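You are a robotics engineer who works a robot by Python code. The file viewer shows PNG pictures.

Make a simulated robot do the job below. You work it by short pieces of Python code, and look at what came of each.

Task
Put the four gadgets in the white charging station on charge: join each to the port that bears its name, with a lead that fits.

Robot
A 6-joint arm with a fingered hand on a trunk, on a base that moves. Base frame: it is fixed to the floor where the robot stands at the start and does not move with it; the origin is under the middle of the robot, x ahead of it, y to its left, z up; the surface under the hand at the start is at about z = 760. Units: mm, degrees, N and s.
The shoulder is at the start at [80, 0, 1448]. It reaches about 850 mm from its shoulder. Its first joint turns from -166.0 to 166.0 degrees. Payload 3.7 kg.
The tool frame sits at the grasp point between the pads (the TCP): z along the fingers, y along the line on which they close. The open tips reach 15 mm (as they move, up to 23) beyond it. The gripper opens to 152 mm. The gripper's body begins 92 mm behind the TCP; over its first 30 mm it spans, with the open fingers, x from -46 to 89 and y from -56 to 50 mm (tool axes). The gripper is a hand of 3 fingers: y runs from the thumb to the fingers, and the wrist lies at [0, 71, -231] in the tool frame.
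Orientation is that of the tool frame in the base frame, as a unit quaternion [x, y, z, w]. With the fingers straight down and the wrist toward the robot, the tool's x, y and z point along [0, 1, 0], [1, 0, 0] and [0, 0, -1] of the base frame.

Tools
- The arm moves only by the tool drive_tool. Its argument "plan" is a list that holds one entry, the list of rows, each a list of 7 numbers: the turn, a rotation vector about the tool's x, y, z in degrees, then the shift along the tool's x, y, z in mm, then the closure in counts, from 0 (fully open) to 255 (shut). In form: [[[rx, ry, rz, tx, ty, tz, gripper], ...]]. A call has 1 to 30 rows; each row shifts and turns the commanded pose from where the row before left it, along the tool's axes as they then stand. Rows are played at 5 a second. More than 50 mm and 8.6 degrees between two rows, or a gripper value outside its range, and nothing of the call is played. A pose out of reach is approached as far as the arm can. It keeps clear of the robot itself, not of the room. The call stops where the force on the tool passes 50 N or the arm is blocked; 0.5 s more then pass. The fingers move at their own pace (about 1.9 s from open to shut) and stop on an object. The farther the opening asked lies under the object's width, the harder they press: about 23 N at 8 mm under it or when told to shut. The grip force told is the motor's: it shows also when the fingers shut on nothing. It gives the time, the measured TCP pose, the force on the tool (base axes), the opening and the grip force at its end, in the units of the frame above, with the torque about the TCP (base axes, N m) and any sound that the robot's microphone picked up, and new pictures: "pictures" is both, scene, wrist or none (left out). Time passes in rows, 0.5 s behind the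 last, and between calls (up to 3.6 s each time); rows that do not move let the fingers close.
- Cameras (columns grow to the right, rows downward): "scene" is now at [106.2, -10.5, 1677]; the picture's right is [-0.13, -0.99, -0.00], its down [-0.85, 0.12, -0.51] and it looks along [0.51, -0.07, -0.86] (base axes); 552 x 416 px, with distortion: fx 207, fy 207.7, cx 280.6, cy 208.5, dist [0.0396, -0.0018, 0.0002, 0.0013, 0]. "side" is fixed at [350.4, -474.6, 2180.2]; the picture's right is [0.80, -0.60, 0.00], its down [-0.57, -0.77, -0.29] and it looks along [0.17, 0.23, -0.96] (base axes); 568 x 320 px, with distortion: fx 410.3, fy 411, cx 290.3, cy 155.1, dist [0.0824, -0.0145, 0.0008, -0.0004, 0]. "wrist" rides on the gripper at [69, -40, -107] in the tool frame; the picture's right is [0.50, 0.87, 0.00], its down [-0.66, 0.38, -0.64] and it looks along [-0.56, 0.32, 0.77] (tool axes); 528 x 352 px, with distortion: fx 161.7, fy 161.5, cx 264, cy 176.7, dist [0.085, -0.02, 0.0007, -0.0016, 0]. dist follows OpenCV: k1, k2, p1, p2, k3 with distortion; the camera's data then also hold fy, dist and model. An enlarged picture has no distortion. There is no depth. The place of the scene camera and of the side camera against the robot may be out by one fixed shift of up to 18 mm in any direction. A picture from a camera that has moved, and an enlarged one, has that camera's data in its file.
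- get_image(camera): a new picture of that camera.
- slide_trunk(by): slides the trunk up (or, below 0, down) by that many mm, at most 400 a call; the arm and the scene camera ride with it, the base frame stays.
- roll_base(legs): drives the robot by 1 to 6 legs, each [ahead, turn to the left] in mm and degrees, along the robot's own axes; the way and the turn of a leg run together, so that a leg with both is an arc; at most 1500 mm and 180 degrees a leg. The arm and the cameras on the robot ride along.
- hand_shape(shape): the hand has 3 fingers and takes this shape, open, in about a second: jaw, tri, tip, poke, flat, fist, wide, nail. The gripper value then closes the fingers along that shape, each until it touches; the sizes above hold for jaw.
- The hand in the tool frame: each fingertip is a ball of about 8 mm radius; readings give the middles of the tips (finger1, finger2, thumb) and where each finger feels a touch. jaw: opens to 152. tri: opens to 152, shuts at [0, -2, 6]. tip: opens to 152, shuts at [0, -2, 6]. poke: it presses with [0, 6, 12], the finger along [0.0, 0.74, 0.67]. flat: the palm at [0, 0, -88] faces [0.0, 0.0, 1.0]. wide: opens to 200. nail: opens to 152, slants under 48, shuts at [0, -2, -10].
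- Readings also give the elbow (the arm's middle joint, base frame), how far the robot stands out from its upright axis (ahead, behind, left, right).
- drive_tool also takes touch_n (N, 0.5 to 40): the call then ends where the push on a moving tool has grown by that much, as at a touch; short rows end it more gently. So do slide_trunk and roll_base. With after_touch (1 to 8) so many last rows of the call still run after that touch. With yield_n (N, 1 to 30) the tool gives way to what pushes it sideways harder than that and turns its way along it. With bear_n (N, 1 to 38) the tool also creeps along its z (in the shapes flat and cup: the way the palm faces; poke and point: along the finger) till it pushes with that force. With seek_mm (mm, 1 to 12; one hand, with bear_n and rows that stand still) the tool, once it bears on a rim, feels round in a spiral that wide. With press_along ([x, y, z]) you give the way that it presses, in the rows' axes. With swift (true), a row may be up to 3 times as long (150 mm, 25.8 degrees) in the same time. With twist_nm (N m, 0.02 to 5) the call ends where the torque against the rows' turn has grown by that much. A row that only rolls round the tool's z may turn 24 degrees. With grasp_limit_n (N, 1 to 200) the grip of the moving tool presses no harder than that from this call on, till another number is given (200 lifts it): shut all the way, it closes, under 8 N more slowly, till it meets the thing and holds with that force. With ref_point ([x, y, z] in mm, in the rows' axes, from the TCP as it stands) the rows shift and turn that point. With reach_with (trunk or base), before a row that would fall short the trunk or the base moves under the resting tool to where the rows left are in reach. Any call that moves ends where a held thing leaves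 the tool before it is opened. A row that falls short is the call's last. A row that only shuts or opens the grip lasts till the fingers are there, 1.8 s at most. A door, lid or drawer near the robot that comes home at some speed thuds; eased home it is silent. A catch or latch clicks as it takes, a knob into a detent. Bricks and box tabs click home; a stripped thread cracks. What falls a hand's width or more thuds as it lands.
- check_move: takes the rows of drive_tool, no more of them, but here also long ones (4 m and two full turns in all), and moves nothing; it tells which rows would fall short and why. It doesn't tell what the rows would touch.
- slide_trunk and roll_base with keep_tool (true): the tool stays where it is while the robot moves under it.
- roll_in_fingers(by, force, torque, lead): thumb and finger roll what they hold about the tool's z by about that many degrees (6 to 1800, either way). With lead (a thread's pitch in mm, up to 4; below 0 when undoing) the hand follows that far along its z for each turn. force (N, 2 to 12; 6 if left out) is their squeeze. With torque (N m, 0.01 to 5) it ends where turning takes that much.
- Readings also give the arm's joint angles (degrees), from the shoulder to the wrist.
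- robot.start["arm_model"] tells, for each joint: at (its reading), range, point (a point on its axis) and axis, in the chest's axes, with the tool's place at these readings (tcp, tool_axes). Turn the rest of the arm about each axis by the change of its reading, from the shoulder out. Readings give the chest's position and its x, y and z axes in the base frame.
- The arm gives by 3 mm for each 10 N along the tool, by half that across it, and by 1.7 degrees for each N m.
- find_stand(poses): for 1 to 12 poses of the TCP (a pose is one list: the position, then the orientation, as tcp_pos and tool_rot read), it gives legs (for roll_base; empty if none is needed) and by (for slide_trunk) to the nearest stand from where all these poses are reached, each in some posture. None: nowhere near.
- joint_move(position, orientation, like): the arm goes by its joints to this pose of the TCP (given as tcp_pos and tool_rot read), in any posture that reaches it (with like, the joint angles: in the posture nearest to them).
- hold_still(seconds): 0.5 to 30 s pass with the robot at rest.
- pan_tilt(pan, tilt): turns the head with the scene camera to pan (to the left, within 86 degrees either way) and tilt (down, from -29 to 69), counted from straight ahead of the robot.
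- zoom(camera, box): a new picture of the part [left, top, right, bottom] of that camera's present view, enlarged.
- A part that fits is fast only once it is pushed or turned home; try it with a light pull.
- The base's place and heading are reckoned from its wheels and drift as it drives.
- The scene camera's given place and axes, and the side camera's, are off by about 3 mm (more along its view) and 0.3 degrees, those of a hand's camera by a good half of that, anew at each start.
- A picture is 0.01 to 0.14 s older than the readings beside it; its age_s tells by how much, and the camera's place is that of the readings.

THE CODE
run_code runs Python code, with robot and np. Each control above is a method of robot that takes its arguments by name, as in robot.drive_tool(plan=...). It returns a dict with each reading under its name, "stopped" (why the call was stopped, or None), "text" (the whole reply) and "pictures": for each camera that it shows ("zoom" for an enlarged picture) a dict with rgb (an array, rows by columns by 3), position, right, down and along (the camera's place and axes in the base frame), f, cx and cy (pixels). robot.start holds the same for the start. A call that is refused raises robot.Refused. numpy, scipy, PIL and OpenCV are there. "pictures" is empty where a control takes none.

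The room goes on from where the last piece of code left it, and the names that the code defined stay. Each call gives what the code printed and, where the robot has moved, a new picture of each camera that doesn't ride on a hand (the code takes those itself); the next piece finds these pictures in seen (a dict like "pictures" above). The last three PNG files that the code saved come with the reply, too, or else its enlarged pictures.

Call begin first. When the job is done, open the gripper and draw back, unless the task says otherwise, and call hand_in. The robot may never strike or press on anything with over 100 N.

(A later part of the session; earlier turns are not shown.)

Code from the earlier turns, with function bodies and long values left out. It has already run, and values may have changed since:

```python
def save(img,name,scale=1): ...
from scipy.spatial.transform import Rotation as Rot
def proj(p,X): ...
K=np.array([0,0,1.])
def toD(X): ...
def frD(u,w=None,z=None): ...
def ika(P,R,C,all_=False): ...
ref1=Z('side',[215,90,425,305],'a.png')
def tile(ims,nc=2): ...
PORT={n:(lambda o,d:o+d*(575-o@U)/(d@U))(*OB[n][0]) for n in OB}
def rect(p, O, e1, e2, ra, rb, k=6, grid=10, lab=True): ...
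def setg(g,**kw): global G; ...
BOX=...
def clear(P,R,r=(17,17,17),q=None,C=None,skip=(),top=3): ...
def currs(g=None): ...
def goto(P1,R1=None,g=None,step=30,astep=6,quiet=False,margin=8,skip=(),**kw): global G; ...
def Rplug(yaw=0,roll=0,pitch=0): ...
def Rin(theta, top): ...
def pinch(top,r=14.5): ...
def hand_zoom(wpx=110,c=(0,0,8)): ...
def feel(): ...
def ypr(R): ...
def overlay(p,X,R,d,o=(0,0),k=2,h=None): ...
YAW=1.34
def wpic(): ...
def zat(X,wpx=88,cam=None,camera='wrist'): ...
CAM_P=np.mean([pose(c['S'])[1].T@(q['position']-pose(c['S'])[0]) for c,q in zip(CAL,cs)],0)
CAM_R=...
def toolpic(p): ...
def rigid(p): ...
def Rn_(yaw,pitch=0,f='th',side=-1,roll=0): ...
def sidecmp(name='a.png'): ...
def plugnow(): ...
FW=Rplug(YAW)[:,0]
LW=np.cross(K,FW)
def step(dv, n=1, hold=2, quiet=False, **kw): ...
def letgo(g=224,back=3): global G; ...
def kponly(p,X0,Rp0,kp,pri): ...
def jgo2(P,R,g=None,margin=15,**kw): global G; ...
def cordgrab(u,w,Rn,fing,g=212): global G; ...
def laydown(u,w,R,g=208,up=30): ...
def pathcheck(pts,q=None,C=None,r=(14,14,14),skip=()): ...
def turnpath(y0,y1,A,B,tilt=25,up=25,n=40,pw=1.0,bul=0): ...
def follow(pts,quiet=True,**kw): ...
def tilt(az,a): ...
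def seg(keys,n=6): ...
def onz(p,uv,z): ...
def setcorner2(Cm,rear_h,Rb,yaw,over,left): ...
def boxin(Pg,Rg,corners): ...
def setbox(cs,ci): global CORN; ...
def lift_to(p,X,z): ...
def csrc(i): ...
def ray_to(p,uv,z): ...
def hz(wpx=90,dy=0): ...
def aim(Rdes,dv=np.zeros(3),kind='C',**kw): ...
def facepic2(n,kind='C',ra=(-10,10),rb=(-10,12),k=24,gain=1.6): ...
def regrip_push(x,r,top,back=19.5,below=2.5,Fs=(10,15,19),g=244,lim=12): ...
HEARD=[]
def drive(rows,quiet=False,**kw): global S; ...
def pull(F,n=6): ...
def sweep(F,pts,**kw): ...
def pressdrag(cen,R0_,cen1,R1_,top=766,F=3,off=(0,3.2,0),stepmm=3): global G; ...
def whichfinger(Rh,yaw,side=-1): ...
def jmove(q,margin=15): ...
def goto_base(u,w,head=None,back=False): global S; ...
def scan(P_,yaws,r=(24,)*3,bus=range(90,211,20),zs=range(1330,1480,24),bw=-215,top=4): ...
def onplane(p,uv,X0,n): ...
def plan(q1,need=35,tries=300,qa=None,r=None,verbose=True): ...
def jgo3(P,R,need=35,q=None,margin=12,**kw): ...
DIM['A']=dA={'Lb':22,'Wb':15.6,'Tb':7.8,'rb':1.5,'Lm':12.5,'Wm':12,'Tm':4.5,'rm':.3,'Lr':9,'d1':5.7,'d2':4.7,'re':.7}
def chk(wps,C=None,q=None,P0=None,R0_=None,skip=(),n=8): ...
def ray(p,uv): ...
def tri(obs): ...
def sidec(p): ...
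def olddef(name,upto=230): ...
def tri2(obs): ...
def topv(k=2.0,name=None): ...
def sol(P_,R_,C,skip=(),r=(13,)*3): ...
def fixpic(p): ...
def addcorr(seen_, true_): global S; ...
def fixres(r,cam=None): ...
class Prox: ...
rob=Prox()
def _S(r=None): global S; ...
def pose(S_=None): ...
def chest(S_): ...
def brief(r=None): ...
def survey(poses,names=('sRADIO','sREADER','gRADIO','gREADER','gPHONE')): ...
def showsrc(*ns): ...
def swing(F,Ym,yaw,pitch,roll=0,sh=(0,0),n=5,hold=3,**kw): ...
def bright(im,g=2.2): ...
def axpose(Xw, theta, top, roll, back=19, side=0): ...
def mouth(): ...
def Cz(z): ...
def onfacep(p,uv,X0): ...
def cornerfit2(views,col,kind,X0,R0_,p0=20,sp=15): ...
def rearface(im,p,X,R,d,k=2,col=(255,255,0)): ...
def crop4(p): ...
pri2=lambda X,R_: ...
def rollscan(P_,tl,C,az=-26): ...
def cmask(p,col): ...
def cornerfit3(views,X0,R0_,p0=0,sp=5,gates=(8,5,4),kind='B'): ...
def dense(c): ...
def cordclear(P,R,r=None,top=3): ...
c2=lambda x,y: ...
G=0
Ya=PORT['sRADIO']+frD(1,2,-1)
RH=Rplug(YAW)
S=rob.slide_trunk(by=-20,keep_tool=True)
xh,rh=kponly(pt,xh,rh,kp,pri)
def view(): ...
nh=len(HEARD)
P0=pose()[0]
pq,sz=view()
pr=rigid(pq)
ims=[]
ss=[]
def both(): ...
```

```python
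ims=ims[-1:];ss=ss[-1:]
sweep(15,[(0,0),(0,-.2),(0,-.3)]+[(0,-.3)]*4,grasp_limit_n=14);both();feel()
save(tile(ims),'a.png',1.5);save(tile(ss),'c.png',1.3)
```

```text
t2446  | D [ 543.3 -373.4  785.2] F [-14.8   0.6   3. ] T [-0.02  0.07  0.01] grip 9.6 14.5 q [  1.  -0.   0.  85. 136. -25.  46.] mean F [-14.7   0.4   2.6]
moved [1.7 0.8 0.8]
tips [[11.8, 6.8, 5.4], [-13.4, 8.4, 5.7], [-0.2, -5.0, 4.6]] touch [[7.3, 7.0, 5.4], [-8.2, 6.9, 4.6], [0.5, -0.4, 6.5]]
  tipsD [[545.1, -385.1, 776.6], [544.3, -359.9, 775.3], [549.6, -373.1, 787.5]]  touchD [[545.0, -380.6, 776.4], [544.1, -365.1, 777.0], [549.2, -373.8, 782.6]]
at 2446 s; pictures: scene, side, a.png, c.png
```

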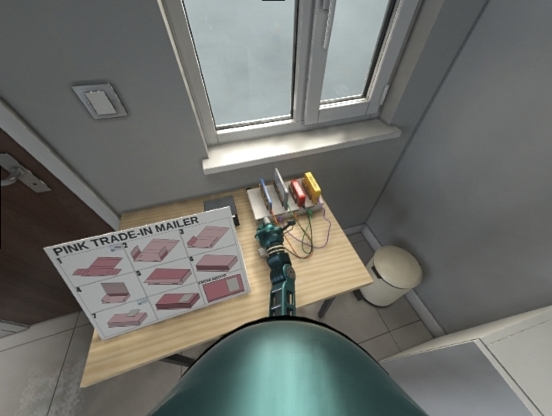

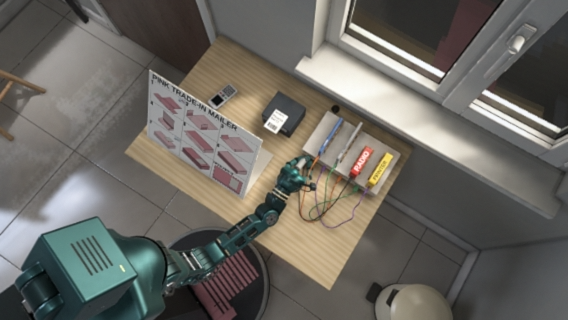

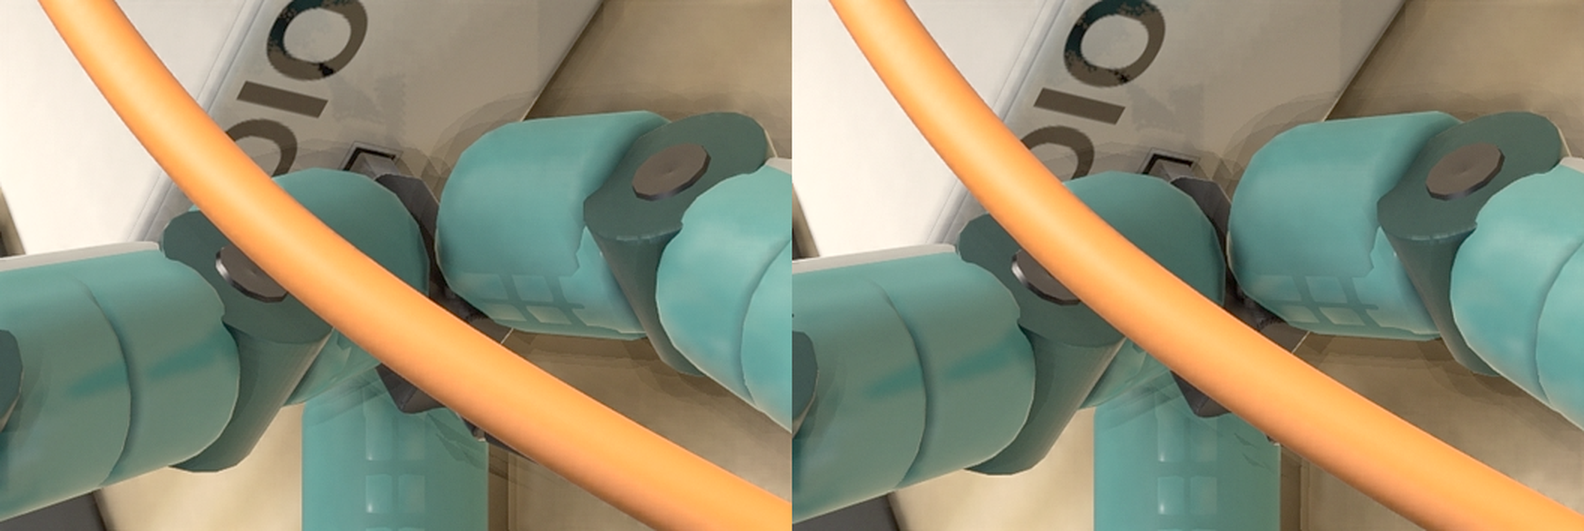

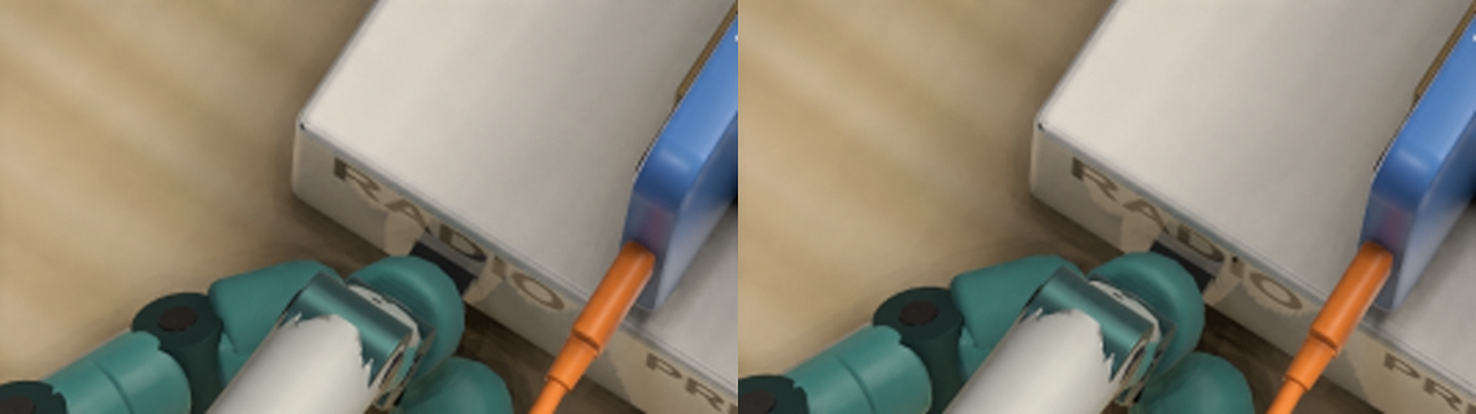

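```python
letgo(216,4)
step(-6*FW+2.5*K,3,2,True)
pz=hz(100);save(bright(pz['rgb'],1.8),'a.png',2)
P,R=pose();Xg=Ya-4.3*FW
save(bright(overlay(rigid(pz),Xg,RH,dA),1.8),'b.png')
print('pinch in plug frame',RH.T@(P+R@pinch('th',11)-Xg));feel()
save(zat(PORT['sRADIO']-15*FW,30,camera='side')['rgb'],'c.png',2)
```

```text
F [-0.8 -0.4  1.1]
t2452  | D [ 539.5 -374.   784.6] F [-0.3  0.1 -0.4] T [-0.    0.02 -0.01] grip 22.3 0.1 q [  1.  -1.   0.  86. 135. -25.  47.] mean F [-0.1  0.2 -0.1]
tips [[17.3, 10.6, 6.6], [-17.4, 9.7, 7.1], [0.0, -20.3, 5.6]] touch None
  tipsD [[540.8, -391.1, 772.0], [541.1, -356.4, 772.9], [553.7, -373.9, 800.1]]  touchD []
pinch in plug frame [-26.93   0.27  -0.29]
tips [[17.3, 10.6, 6.6], [-17.4, 9.7, 7.1], [0.0, -20.3, 5.6]] touch None
  tipsD [[533.9, -391.8, 773.4], [534.2, -357.1, 774.3], [546.8, -374.6, 801.5]]  touchD []
at 2453 s; pictures: scene, side, a.png, b.png, c.png
```

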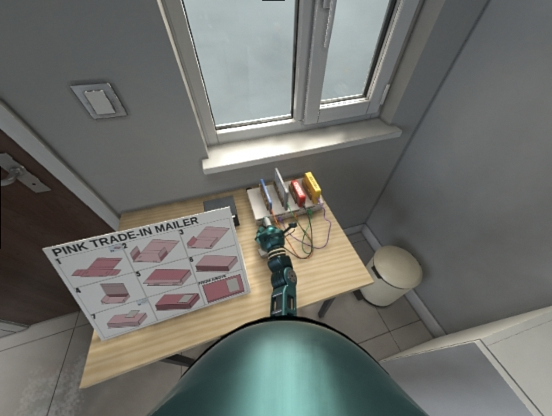

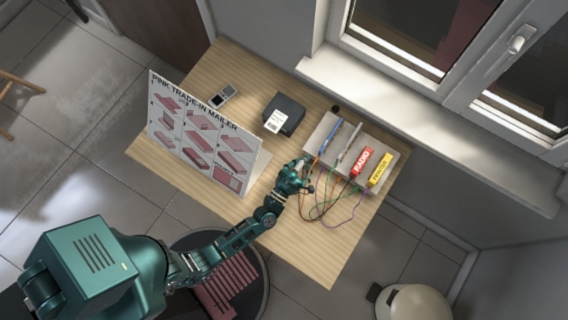

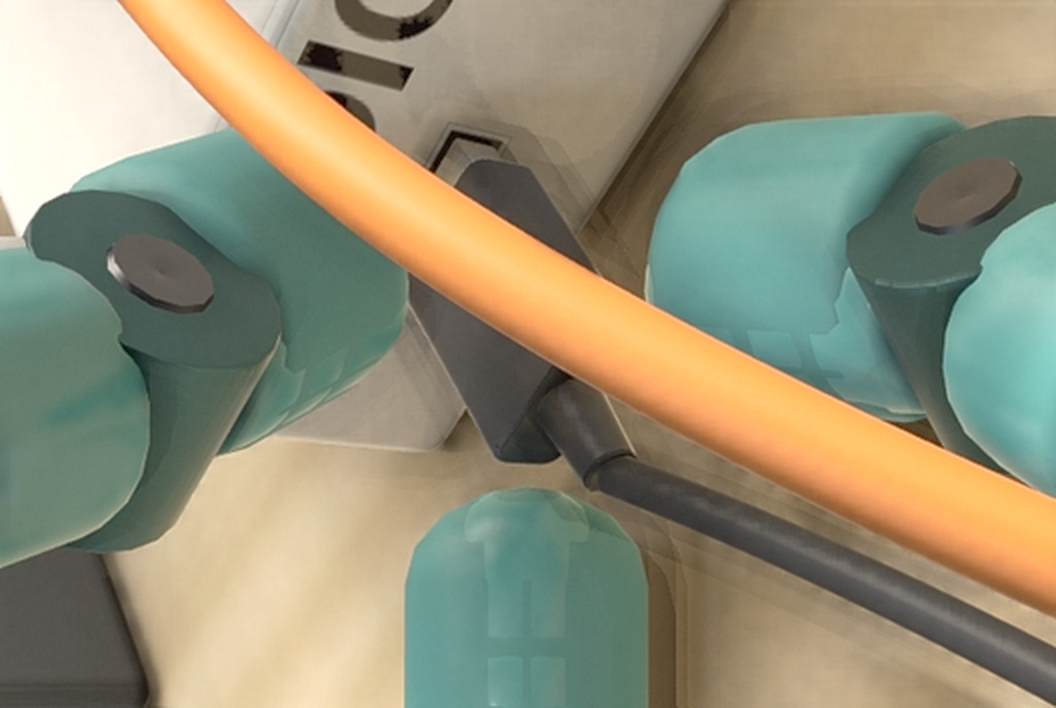

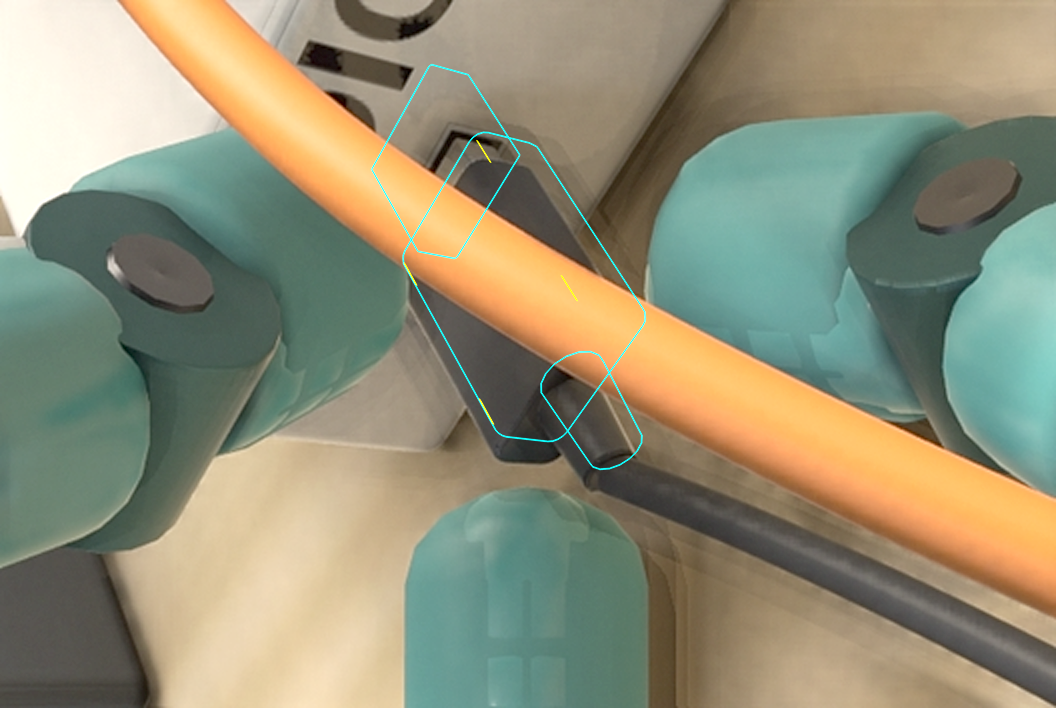

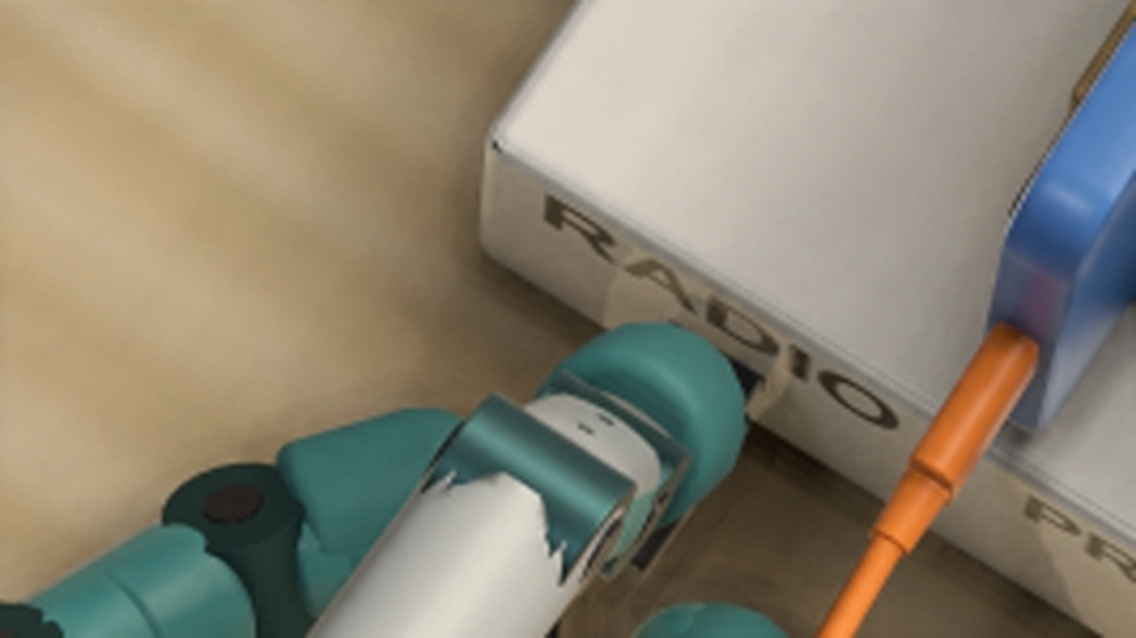

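```python
kpw=[((-.3,-6.9,3.3),(474,166)),((-22.2,7.1,3.3),(497,452)),((-30.7,0,0),(613,470))]
Xg2,Rg2=kponly(rigid(pz),Xg,RH,kpw,lambda X,R:np.r_[(X[2]-Xg[2])/.8,((X-Xg)@FW)/1.0,(ypr(R)-[YAW,0,0])/.7]);print(toD(Xg2),toD(Xg))
P,R=pose();e=RH.T@(P+R@pinch('th',11)-Xg2);print(e)
step(RH@(np.array([-29.6,0,0.2])-e),3,2,True,touch_n=2.5)
setg(243);drive([[0,0,0,0,0,0,G]]*4);feel()
ims=[];ss=[];both()
step(6*FW,10,0,touch_n=2.5);feel()
sweep(10,[(0,0)]*6);both();feel()
save(tile(ims),'a.png',1.5);save(tile(ss),'c.png',1.3)
```

```text
cost 3.2 [-0. -4. -1.  3. -0.  1.]
[ 562.04 -371.68  777.49] [ 562.37 -374.17  778.67]
[-26.65  -2.22   0.89]
t2456  | D [ 528.9 -372.8  787.6] F [-1.4 -0.2  0.3] T [-0.02  0.02 -0.01] grip 6.0 0.1 q [  2.  -3.   0.  89. 134. -25.  48.] mean F [-1.5 -0.4  0.2]
tips [[10.8, 6.0, 5.5], [-10.0, 6.0, 5.8], [0.2, -12.1, 7.3]] touch [[6.2, 2.9, 11.6], None, None]
  tipsD [[531.3, -383.5, 779.6], [531.2, -362.7, 779.7], [540.9, -372.9, 795.0]]  touchD [[538.0, -378.8, 779.7], None, None]
t2457 STOP: stopped in row 4: the force on the tool changed by as much as was aske | D [ 529.  -372.3  787.7] F [-1.1  0.2  0.3] T [0.01 0.01 0.  ] grip 6.0 0.0 q [  2.  -3.   0.  89. 134. -25.  48.] 
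tips [[10.8, 5.7, 5.9], [-10.0, 6.0, 5.8], [0.2, -12.1, 7.3]] touch [[7.6, 2.8, 12.0], None, None]
  tipsD [[531.8, -383.0, 779.8], [531.3, -362.2, 779.8], [541.0, -372.4, 795.1]]  touchD [[538.5, -379.7, 779.7], None, None]
t2459  | D [ 531.  -371.4  784.6] F [-10.4  -0.8  -0.1] T [ 0.02  0.06 -0.03] grip 6.7 0.0 q [  1.  -2.   0.  88. 134. -24.  48.] mean F [-7.4 -0.9  0. ]
moved [ 2.   0.9 -3.1]
tips [[10.8, 5.7, 5.9], [-11.5, 6.1, 6.1], [0.2, -12.1, 7.3]] touch [[8.0, 3.1, 11.0], [-8.0, 3.5, 10.9], None]
  tipsD [[533.7, -382.0, 776.7], [533.5, -359.7, 776.5], [543.0, -371.5, 792.0]]  touchD [[539.4, -379.2, 776.7], [539.0, -363.2, 776.6], None]
at 2459 s; pictures: scene, side, a.png, c.png
```

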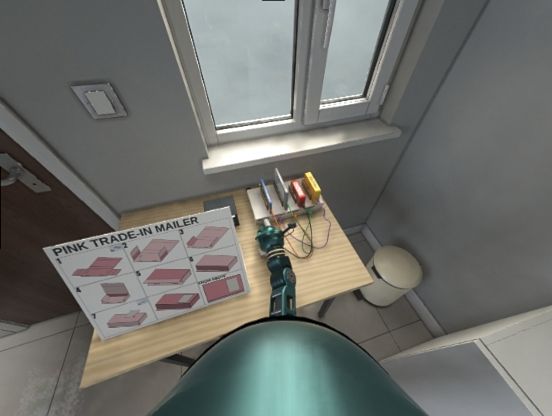

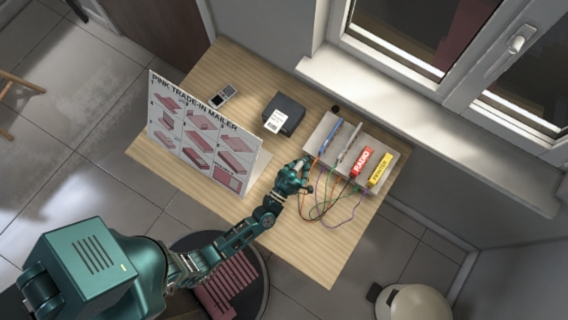

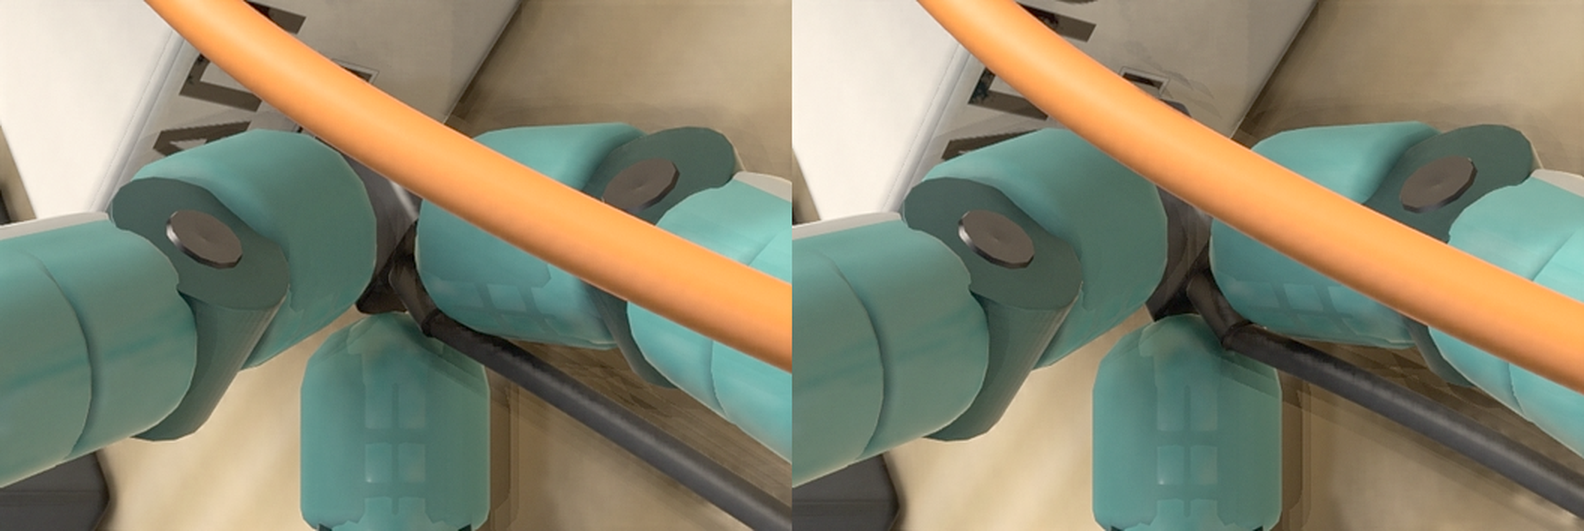

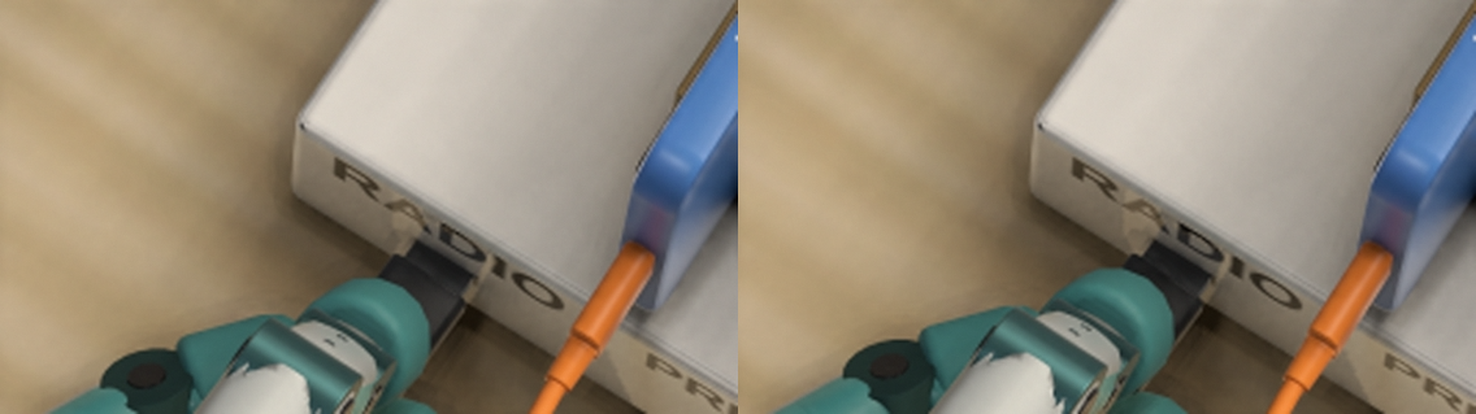

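```python
ims=[];ss=[]
for F in (16,20):
    sweep(F,[(0,0)]*7);both();feel()
    Fl=toD(S['mean force'])
    if len(HEARD)>nh or np.hypot(Fl[1],Fl[2])>3.5: break
save(tile(ims),'a.png',1.4);save(tile(ss),'c.png',1.2)
```

```text
*** HEARD snap at 2461.7
t2462  | D [ 536.8 -374.1  786. ] F [-13.1  -3.6   0.9] T [-0.04  0.09 -0.07] grip 7.0 0.1 q [  1.  -2.   0.  87. 135. -24.  47.] mean F [-12.5  -1.8  -0.2]
    {'heard': 'snap'}
moved [ 5.7 -2.9  1.4]
tips [[10.8, 5.7, 5.9], [-9.6, 6.2, 5.8], [0.2, -12.1, 7.3]] touch [[9.1, 3.0, 12.2], [-7.8, 3.1, 10.8], None]
  tipsD [[539.5, -384.8, 778.1], [539.0, -364.4, 777.9], [548.8, -374.3, 793.4]]  touchD [[546.3, -383.0, 777.6], [544.9, -366.2, 778.4], None]
at 2462 s; pictures: scene, side, a.png, c.png
```

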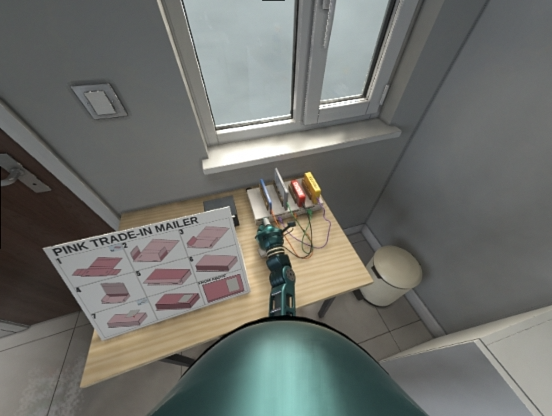

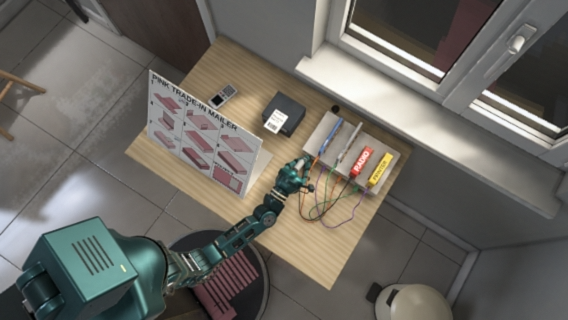

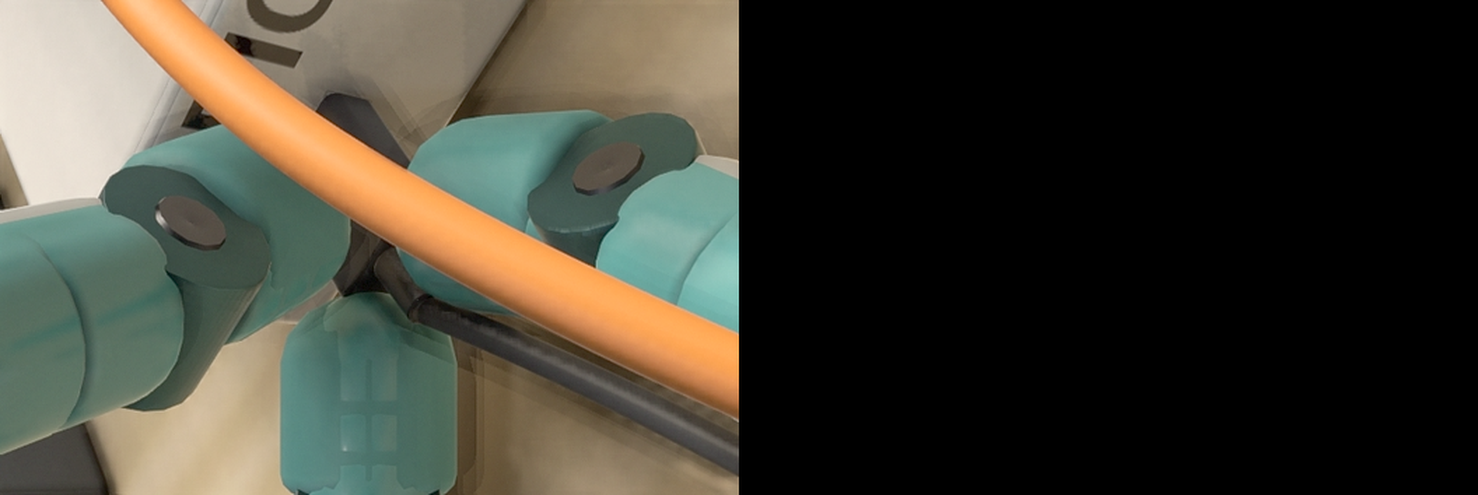

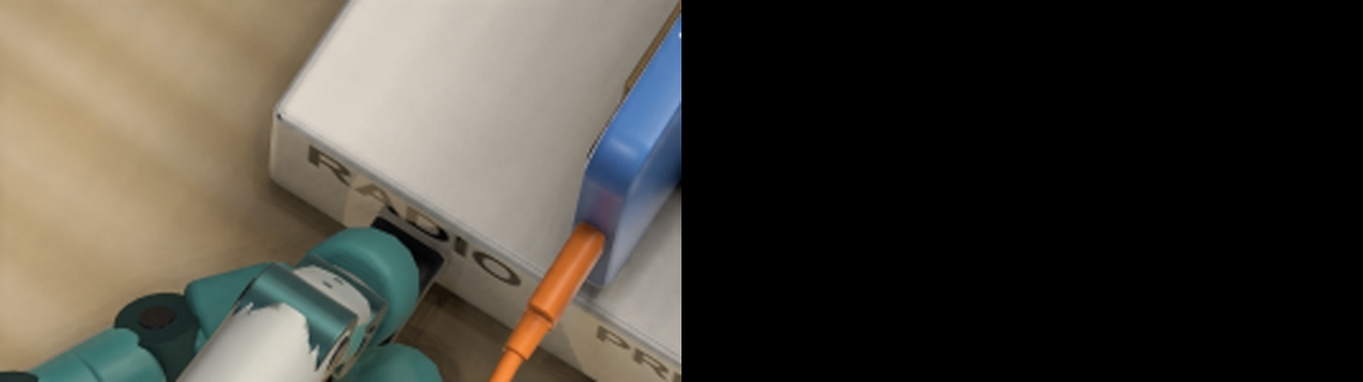

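```python
step(-7*FW+1.5*LW,3,1,True)
setg(226)
step(-4*FW+9*K+3*LW,3,0,True,touch_n=2.5)
step(6*K+12*LW,3,0,True,touch_n=2.5)
step(10*LW+4*K,3,1,touch_n=2.5)
i0=wpic()['rgb']
step(30*K,6,1,touch_n=2.5)
i1=wpic()['rgb']
save(tile([i0,i1]),'b.png',1.5);topv(2,'c.png')
```

```text
t2467 STOP: stopped in row 3: the force on the tool changed by as much as was aske | D [ 530.9 -362.3  798.4] F [ 0.3 -2.1  0.4] T [-0.05  0.01 -0.04] grip 17.5 0.1 q [ -0.  -4.   0.  92. 134. -22.  49.] 
t2468  | D [ 530.5 -351.6  803.5] F [-0.2 -0.5  0.4] T [0. 0. 0.] grip 17.6 0.1 q [ -3.  -4.   0.  93. 136. -20.  46.] 
t2470  | D [ 529.9 -351.8  832. ] F [ 0.3 -0.1  0.4] T [ 0.01 -0.    0.01] grip 17.6 0.1 q [ -2.  -5.   0. 100. 120. -16.  64.]
at 2470 s; pictures: scene, side, b.png, c.png
```

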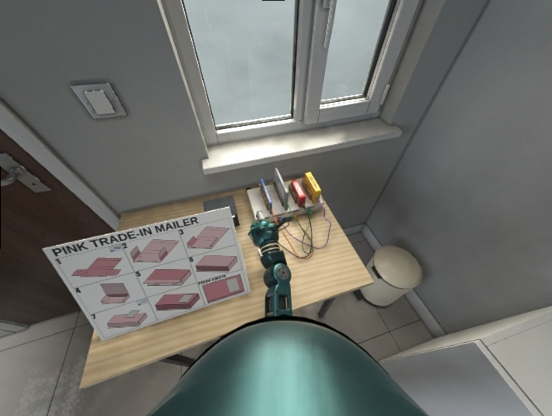

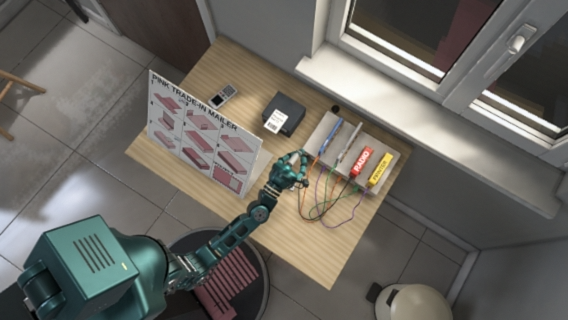

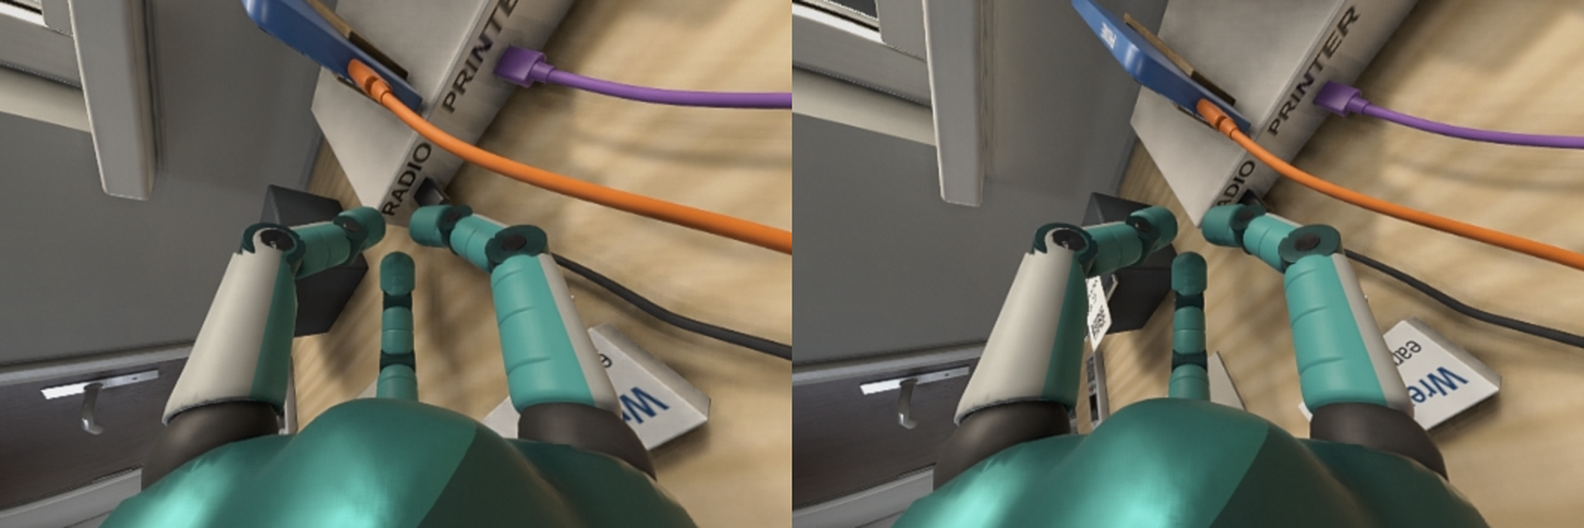

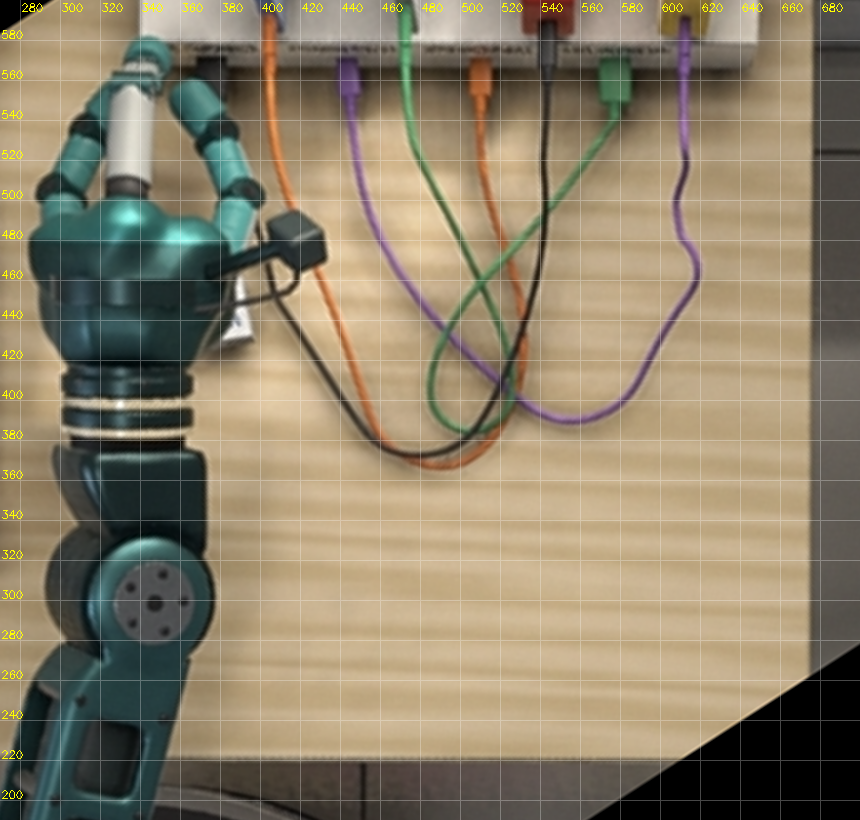

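```python
BOX['b2']=([535,-383,774],[568,-366,784])
P,R=pose()
wps=[(frD(510,-375,900),R),(frD(450,-460,960),Rplug(10)@Rin(50,'th'))];chk(wps)
for w_ in wps: goto(*w_,step=15,astep=4,quiet=True)
brief()
a=zat(frD(560,-490,810),100,camera='side');save(a['rgb'],'b.png',2)
goto(frD(330,-620,1000),Rplug(-15)@Rin(40,'th'),step=25,astep=5)
sidecmp('a.png')
save(ref1['rgb'],'c.png',2)
```

```text
[ 510. -375.  900.] [  4  -6   0 116  72 -21 115] m 31 jump 8 (24.9, 'o2', 'f1')
[ 450. -460.  960.] [ 29   8   0 128  64 -67 141] m 19 jump 7 (52.7, 'sign', 'palm')
t2473  | D [ 451.1 -461.8  961.6] F [-1.  -0.2 -0.1] T [-0.02  0.02  0.  ] grip 17.6 0.0 q [ 29.   8.   0. 128.  63. -67. 141.] 
t2475  | D [ 327.6 -619.1  998.1] F [ 0.1  0.4 -0.6] T [ 0.03 -0.02 -0.05] grip 17.6 0.0 q [ 53.  19.   0. 134.  53. -84. 158.]
at 2475 s; pictures: scene, side, b.png, a.png, c.png
```

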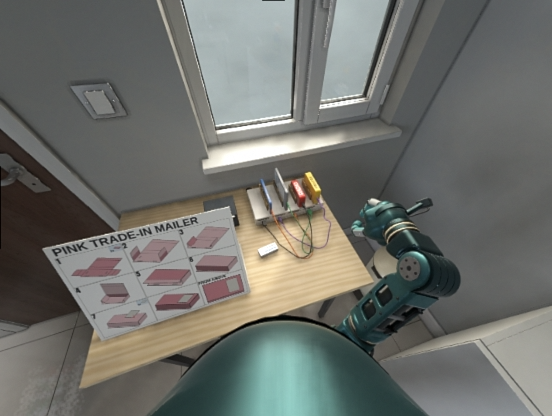

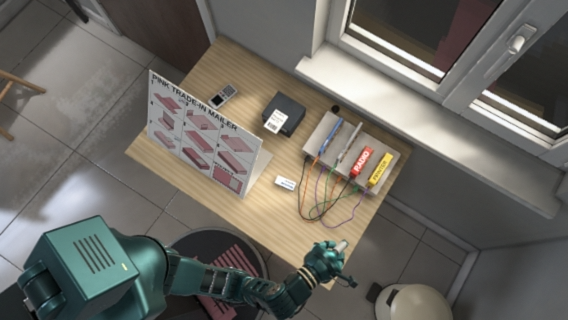

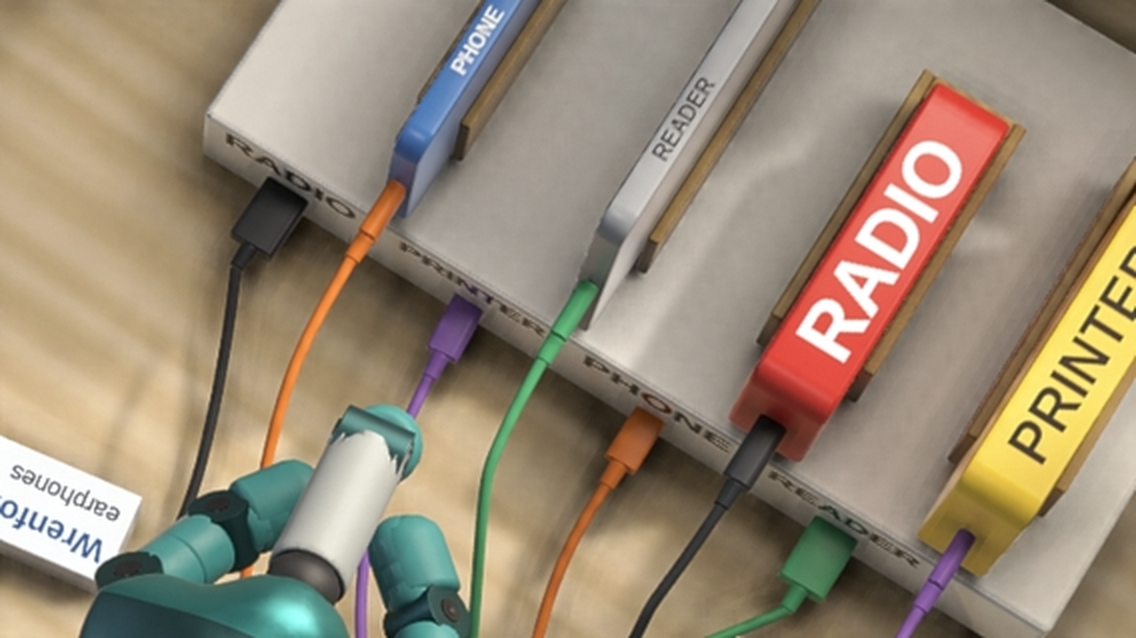

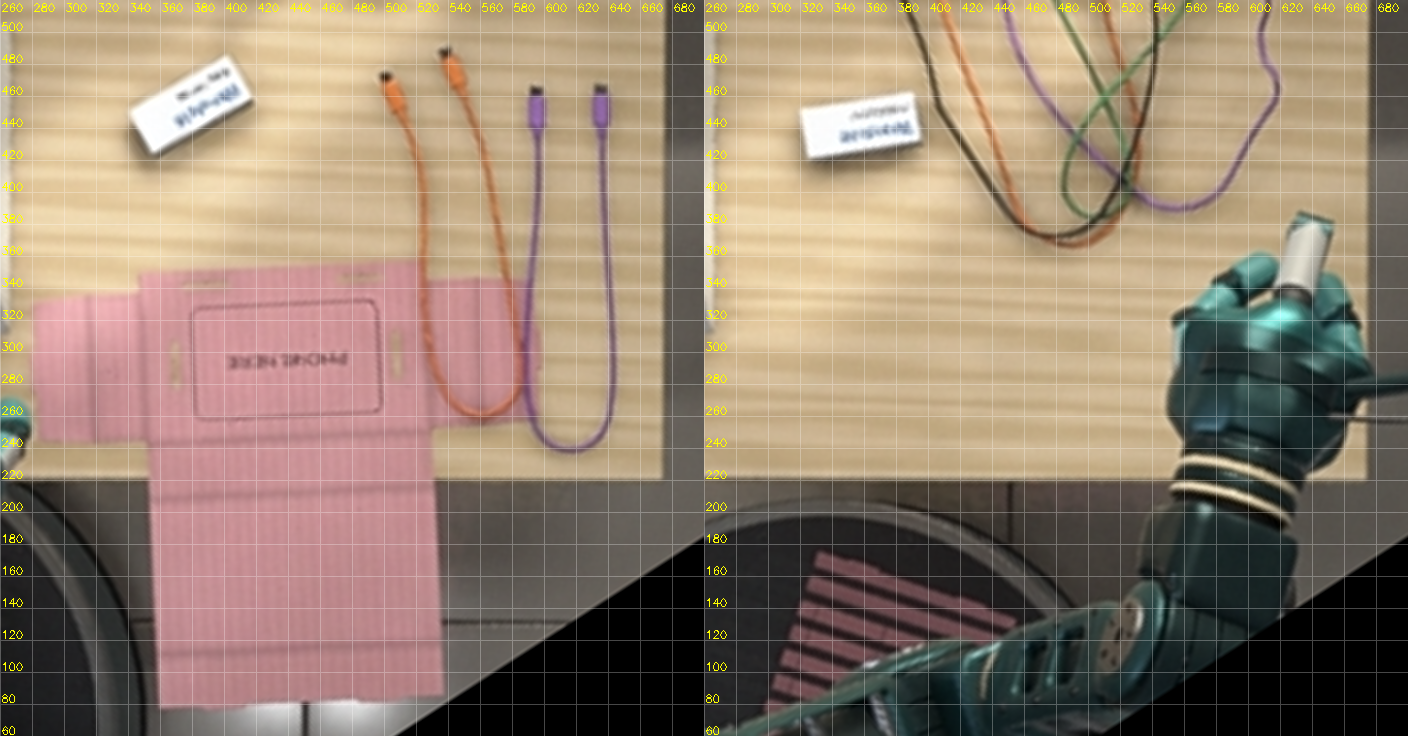

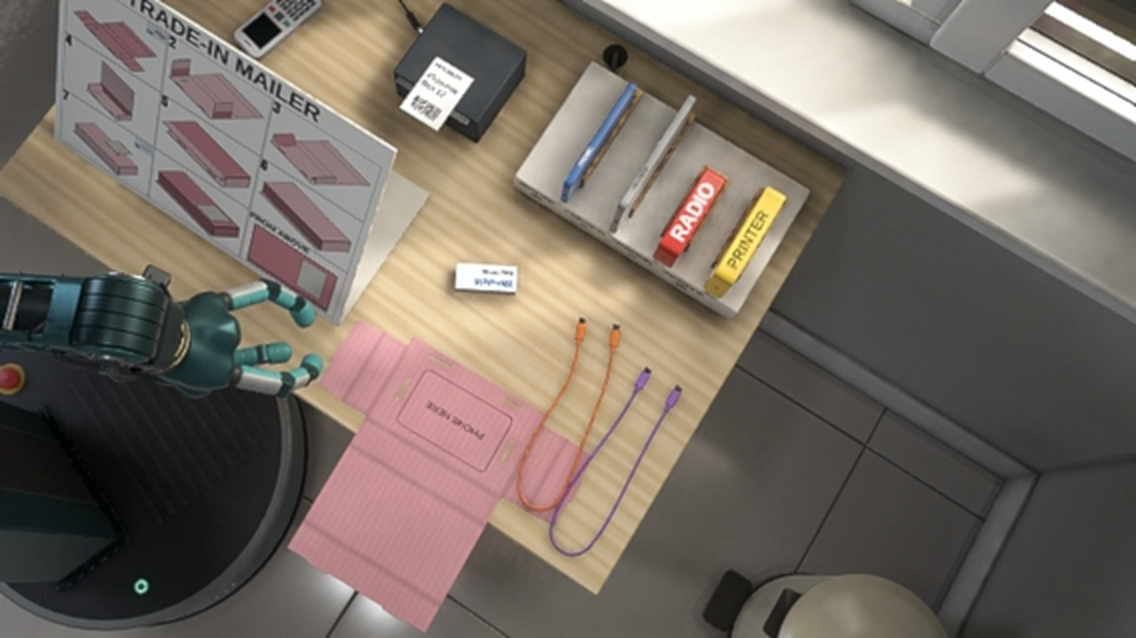

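```python
print({k:toD(v).round(1).tolist() for k,v in PORT.items()})
cam0=wpic();tp_=toolpic(cam0)
def camsearch(X,n=6000,dist=(60,130),seed=0,C=None):
    g=np.random.default_rng(seed);o=[];C=C or chest(S)
    for i in range(n):
        a=np.radians(g.uniform(-10,100));d=g.uniform(*dist);c=X+d*(-LW*np.cos(a)+K*np.sin(a))
        R=Rplug(g.uniform(-40,70),g.uniform(-120,120))@Rin(g.uniform(0,80),'th') if g.random()<.5 else tilt(g.uniform(-60,100),g.uniform(0,70))@Rn_(g.uniform(0,360))
        P=c-R@CAM_P;x=R.T@(X-P)
        if (x-CAM_P)@CAM_R[:,2]<.45*d: continue
        uv=proj(tp_,x)
        if not(30<uv[0]<498 and 20<uv[1]<120): continue
        ss=[(q,m_) for q,m_ in ika(P,R,C) if abs(q[0])<100 and q[5]<-15 and m_>15]
        if not ss: continue
        cl=clear(P,R,currs(),ss[0][0],C)[0];cc=cordclear(P,R,top=1)[0]
        if min(cl[0],cc[0])>22: o.append((d,P,R,ss[0][0],cl,cc,uv,np.degrees(a)))
    o.sort(key=lambda t:t[0])
    for t in o[:6]: print(round(t[0]),toD(t[1]).round(),t[3].round(),t[4],t[5],t[6].round(),round(t[7]))
    return o
oc=camsearch(PORT['gPRINTER']+0*FW,C=Cz(1330))
```

```text
{'sRADIO': [565.7, -376.1, 779.7], 'sPRINTER': [567.2, -441.9, 779.7], 'sPHONE': [568.8, -507.7, 779.7], 'sREADER': [570.3, -573.6, 779.8], 'gPHONE': [568.6, -408.8, 840.5], 'gREADER': [570.1, -474.6, 857.0], 'gRADIO': [571.6, -540.5, 833.8], 'gPRINTER': [573.1, -606.3, 841.7]}
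at 2475 s; pictures: none, as the robot has not moved
```

```python
def camsearch(X,n=3000,dist=(55,140),seed=0,C=None,ang=(-10,100),need=20,side=-1):
    g=np.random.default_rng(seed);o=[];C=C or chest(S)
    for i in range(n):
        a=np.radians(g.uniform(*ang));d=g.uniform(*dist);dr=side*LW*np.cos(a)+K*np.sin(a);c=X+d*dr
        uv=np.array([g.uniform(40,490),g.uniform(25,125)]);_,v=ray(tp_,*uv);v=v/np.linalg.norm(v)
        R0_=Rot.align_vectors([-dr],[v])[0].as_matrix();R=Rot.from_rotvec(dr*g.uniform(0,2*np.pi)).as_matrix()@R0_
        P=c-R@CAM_P
        ss=[(q,m_) for q,m_ in ika(P,R,C) if abs(q[0])<100 and q[5]<-15 and m_>12]
        if not ss: continue
        cl=clear(P,R,currs(),ss[0][0],C)[0]
        if cl[0]<need: continue
        cc=cordclear(P,R,top=1)[0]
        if cc[0]>need: o.append((d,P,R,ss[0][0],cl,cc,uv,np.degrees(a)))
    o.sort(key=lambda t:t[0])
    for t in o[:8]: print(round(t[0]),toD(t[1]).round(),toD(t[2][:,2]).round(2),t[3].round(),t[4],t[5],t[6].round(),round(t[7]))
    return o
oc=camsearch(PORT['gPRINTER']-1*FW,C=Cz(1330))
```

```text
110 [ 475. -641.  860.] [-0.27 -0.43 -0.86] [ 16.  46.   0.  45.   7. -76. 110.] (21.2, 'p2', 'th') (23, 'pG', 'th') [76. 50.] 78
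113 [ 477. -648.  883.] [-0.19 -0.76 -0.62] [  9.  35.   0.  62. -12. -74. 104.] (28.2, 'p2', 'th') (30, 'pG', 'th') [54. 28.] 100
115 [ 489. -645.  855.] [-0.07 -0.33 -0.94] [ 21.  48.   0.  42.  23. -79.  90.] (24.3, 'p2', 'th') (21, 'pG', 'th') [146.  44.] 81
116 [ 493. -686.  850.] [-0.03 -0.44 -0.9 ] [ 23.  52.   0.  31.  20. -71.  80.] (25.7, 'p2', 'th') (29, 'pG', 'th') [41. 66.] 69
121 [ 467. -604.  882.] [-0.53 -0.47 -0.71] [  6.  50.   0.  37. -20. -72. 147.] (28.7, 'p2', 'th') (34, 'pG', 'th') [47. 76.] 86
122 [ 520. -695.  865.] [ 0.22 -0.63 -0.75] [ 21.  39.   0.  55.  19. -67.  69.] (23.3, 'printer', 'th') (31, 'pG', 'th') [ 73. 108.] 83
129 [ 548. -704.  887.] [ 0.39 -0.56 -0.73] [ 23.  48.   0.  43.  20. -76.  41.] (27.5, 'printer', 'th') (46, 'pG', 'th') [76. 61.] 91
129 [ 477. -634.  890.] [-0.23 -0.75 -0.62] [  7.  34.   0.  66. -16. -72. 116.] (33.3, 'p2', 'th') (38, 'pG', 'th') [77. 64.] 100
at 2475 s; pictures: none, as the robot has not moved
```

```python
S=rob.slide_trunk(by=float(1330-chest(S)[0][2]),keep_tool=True)
t=oc[3];P_,R_=t[1],t[2]
jgo3(P_+70*K-15*LW-15*FW,R_,need=45,q=t[3])
goto(P_,R_,step=10,touch_n=3);step([0,0,0],hold=3)
cam=wpic();print('camera to face plane',(cam['position']-PORT['gPRINTER'])@FW)
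ims=[bright(zat(PORT[n]-6*FW,50,cam=cam)['rgb'],1.3) for n in ('gPRINTER','gRADIO')]
save(ims[0],'a.png',2);save(ims[1],'b.png',2);save(cam['rgb'],'c.png',2)
```

```text
plan (77.4, 'printer', 'th') [] need 45 tries 0
t2482  | D [ 477.6 -701.7  920.1] F [-0.1 -1.2  0.8] T [-0.01  0.01  0.01] grip 17.6 0.1 q [ 25.  49.   0.  52.  20. -89.  84.] 
t2486  | D [ 493.2 -687.1  850.7] F [-0.  -0.3 -0.3] T [-0.01 -0.02 -0.02] grip 17.6 0.2 q [ 23.  52.   0.  31.  20. -71.  80.] 
t2486  | D [ 492.7 -687.1  850.5] F [-0.5 -0.6 -0.7] T [-0.01  0.01  0.01] grip 17.6 0.1 q [ 23.  52.   0.  31.  20. -71.  80.] mean F [-0.   0.1  0.1]
camera to face plane -1.4516997817313557
at 2486 s; pictures: scene, side, a.png, b.png, c.png
```

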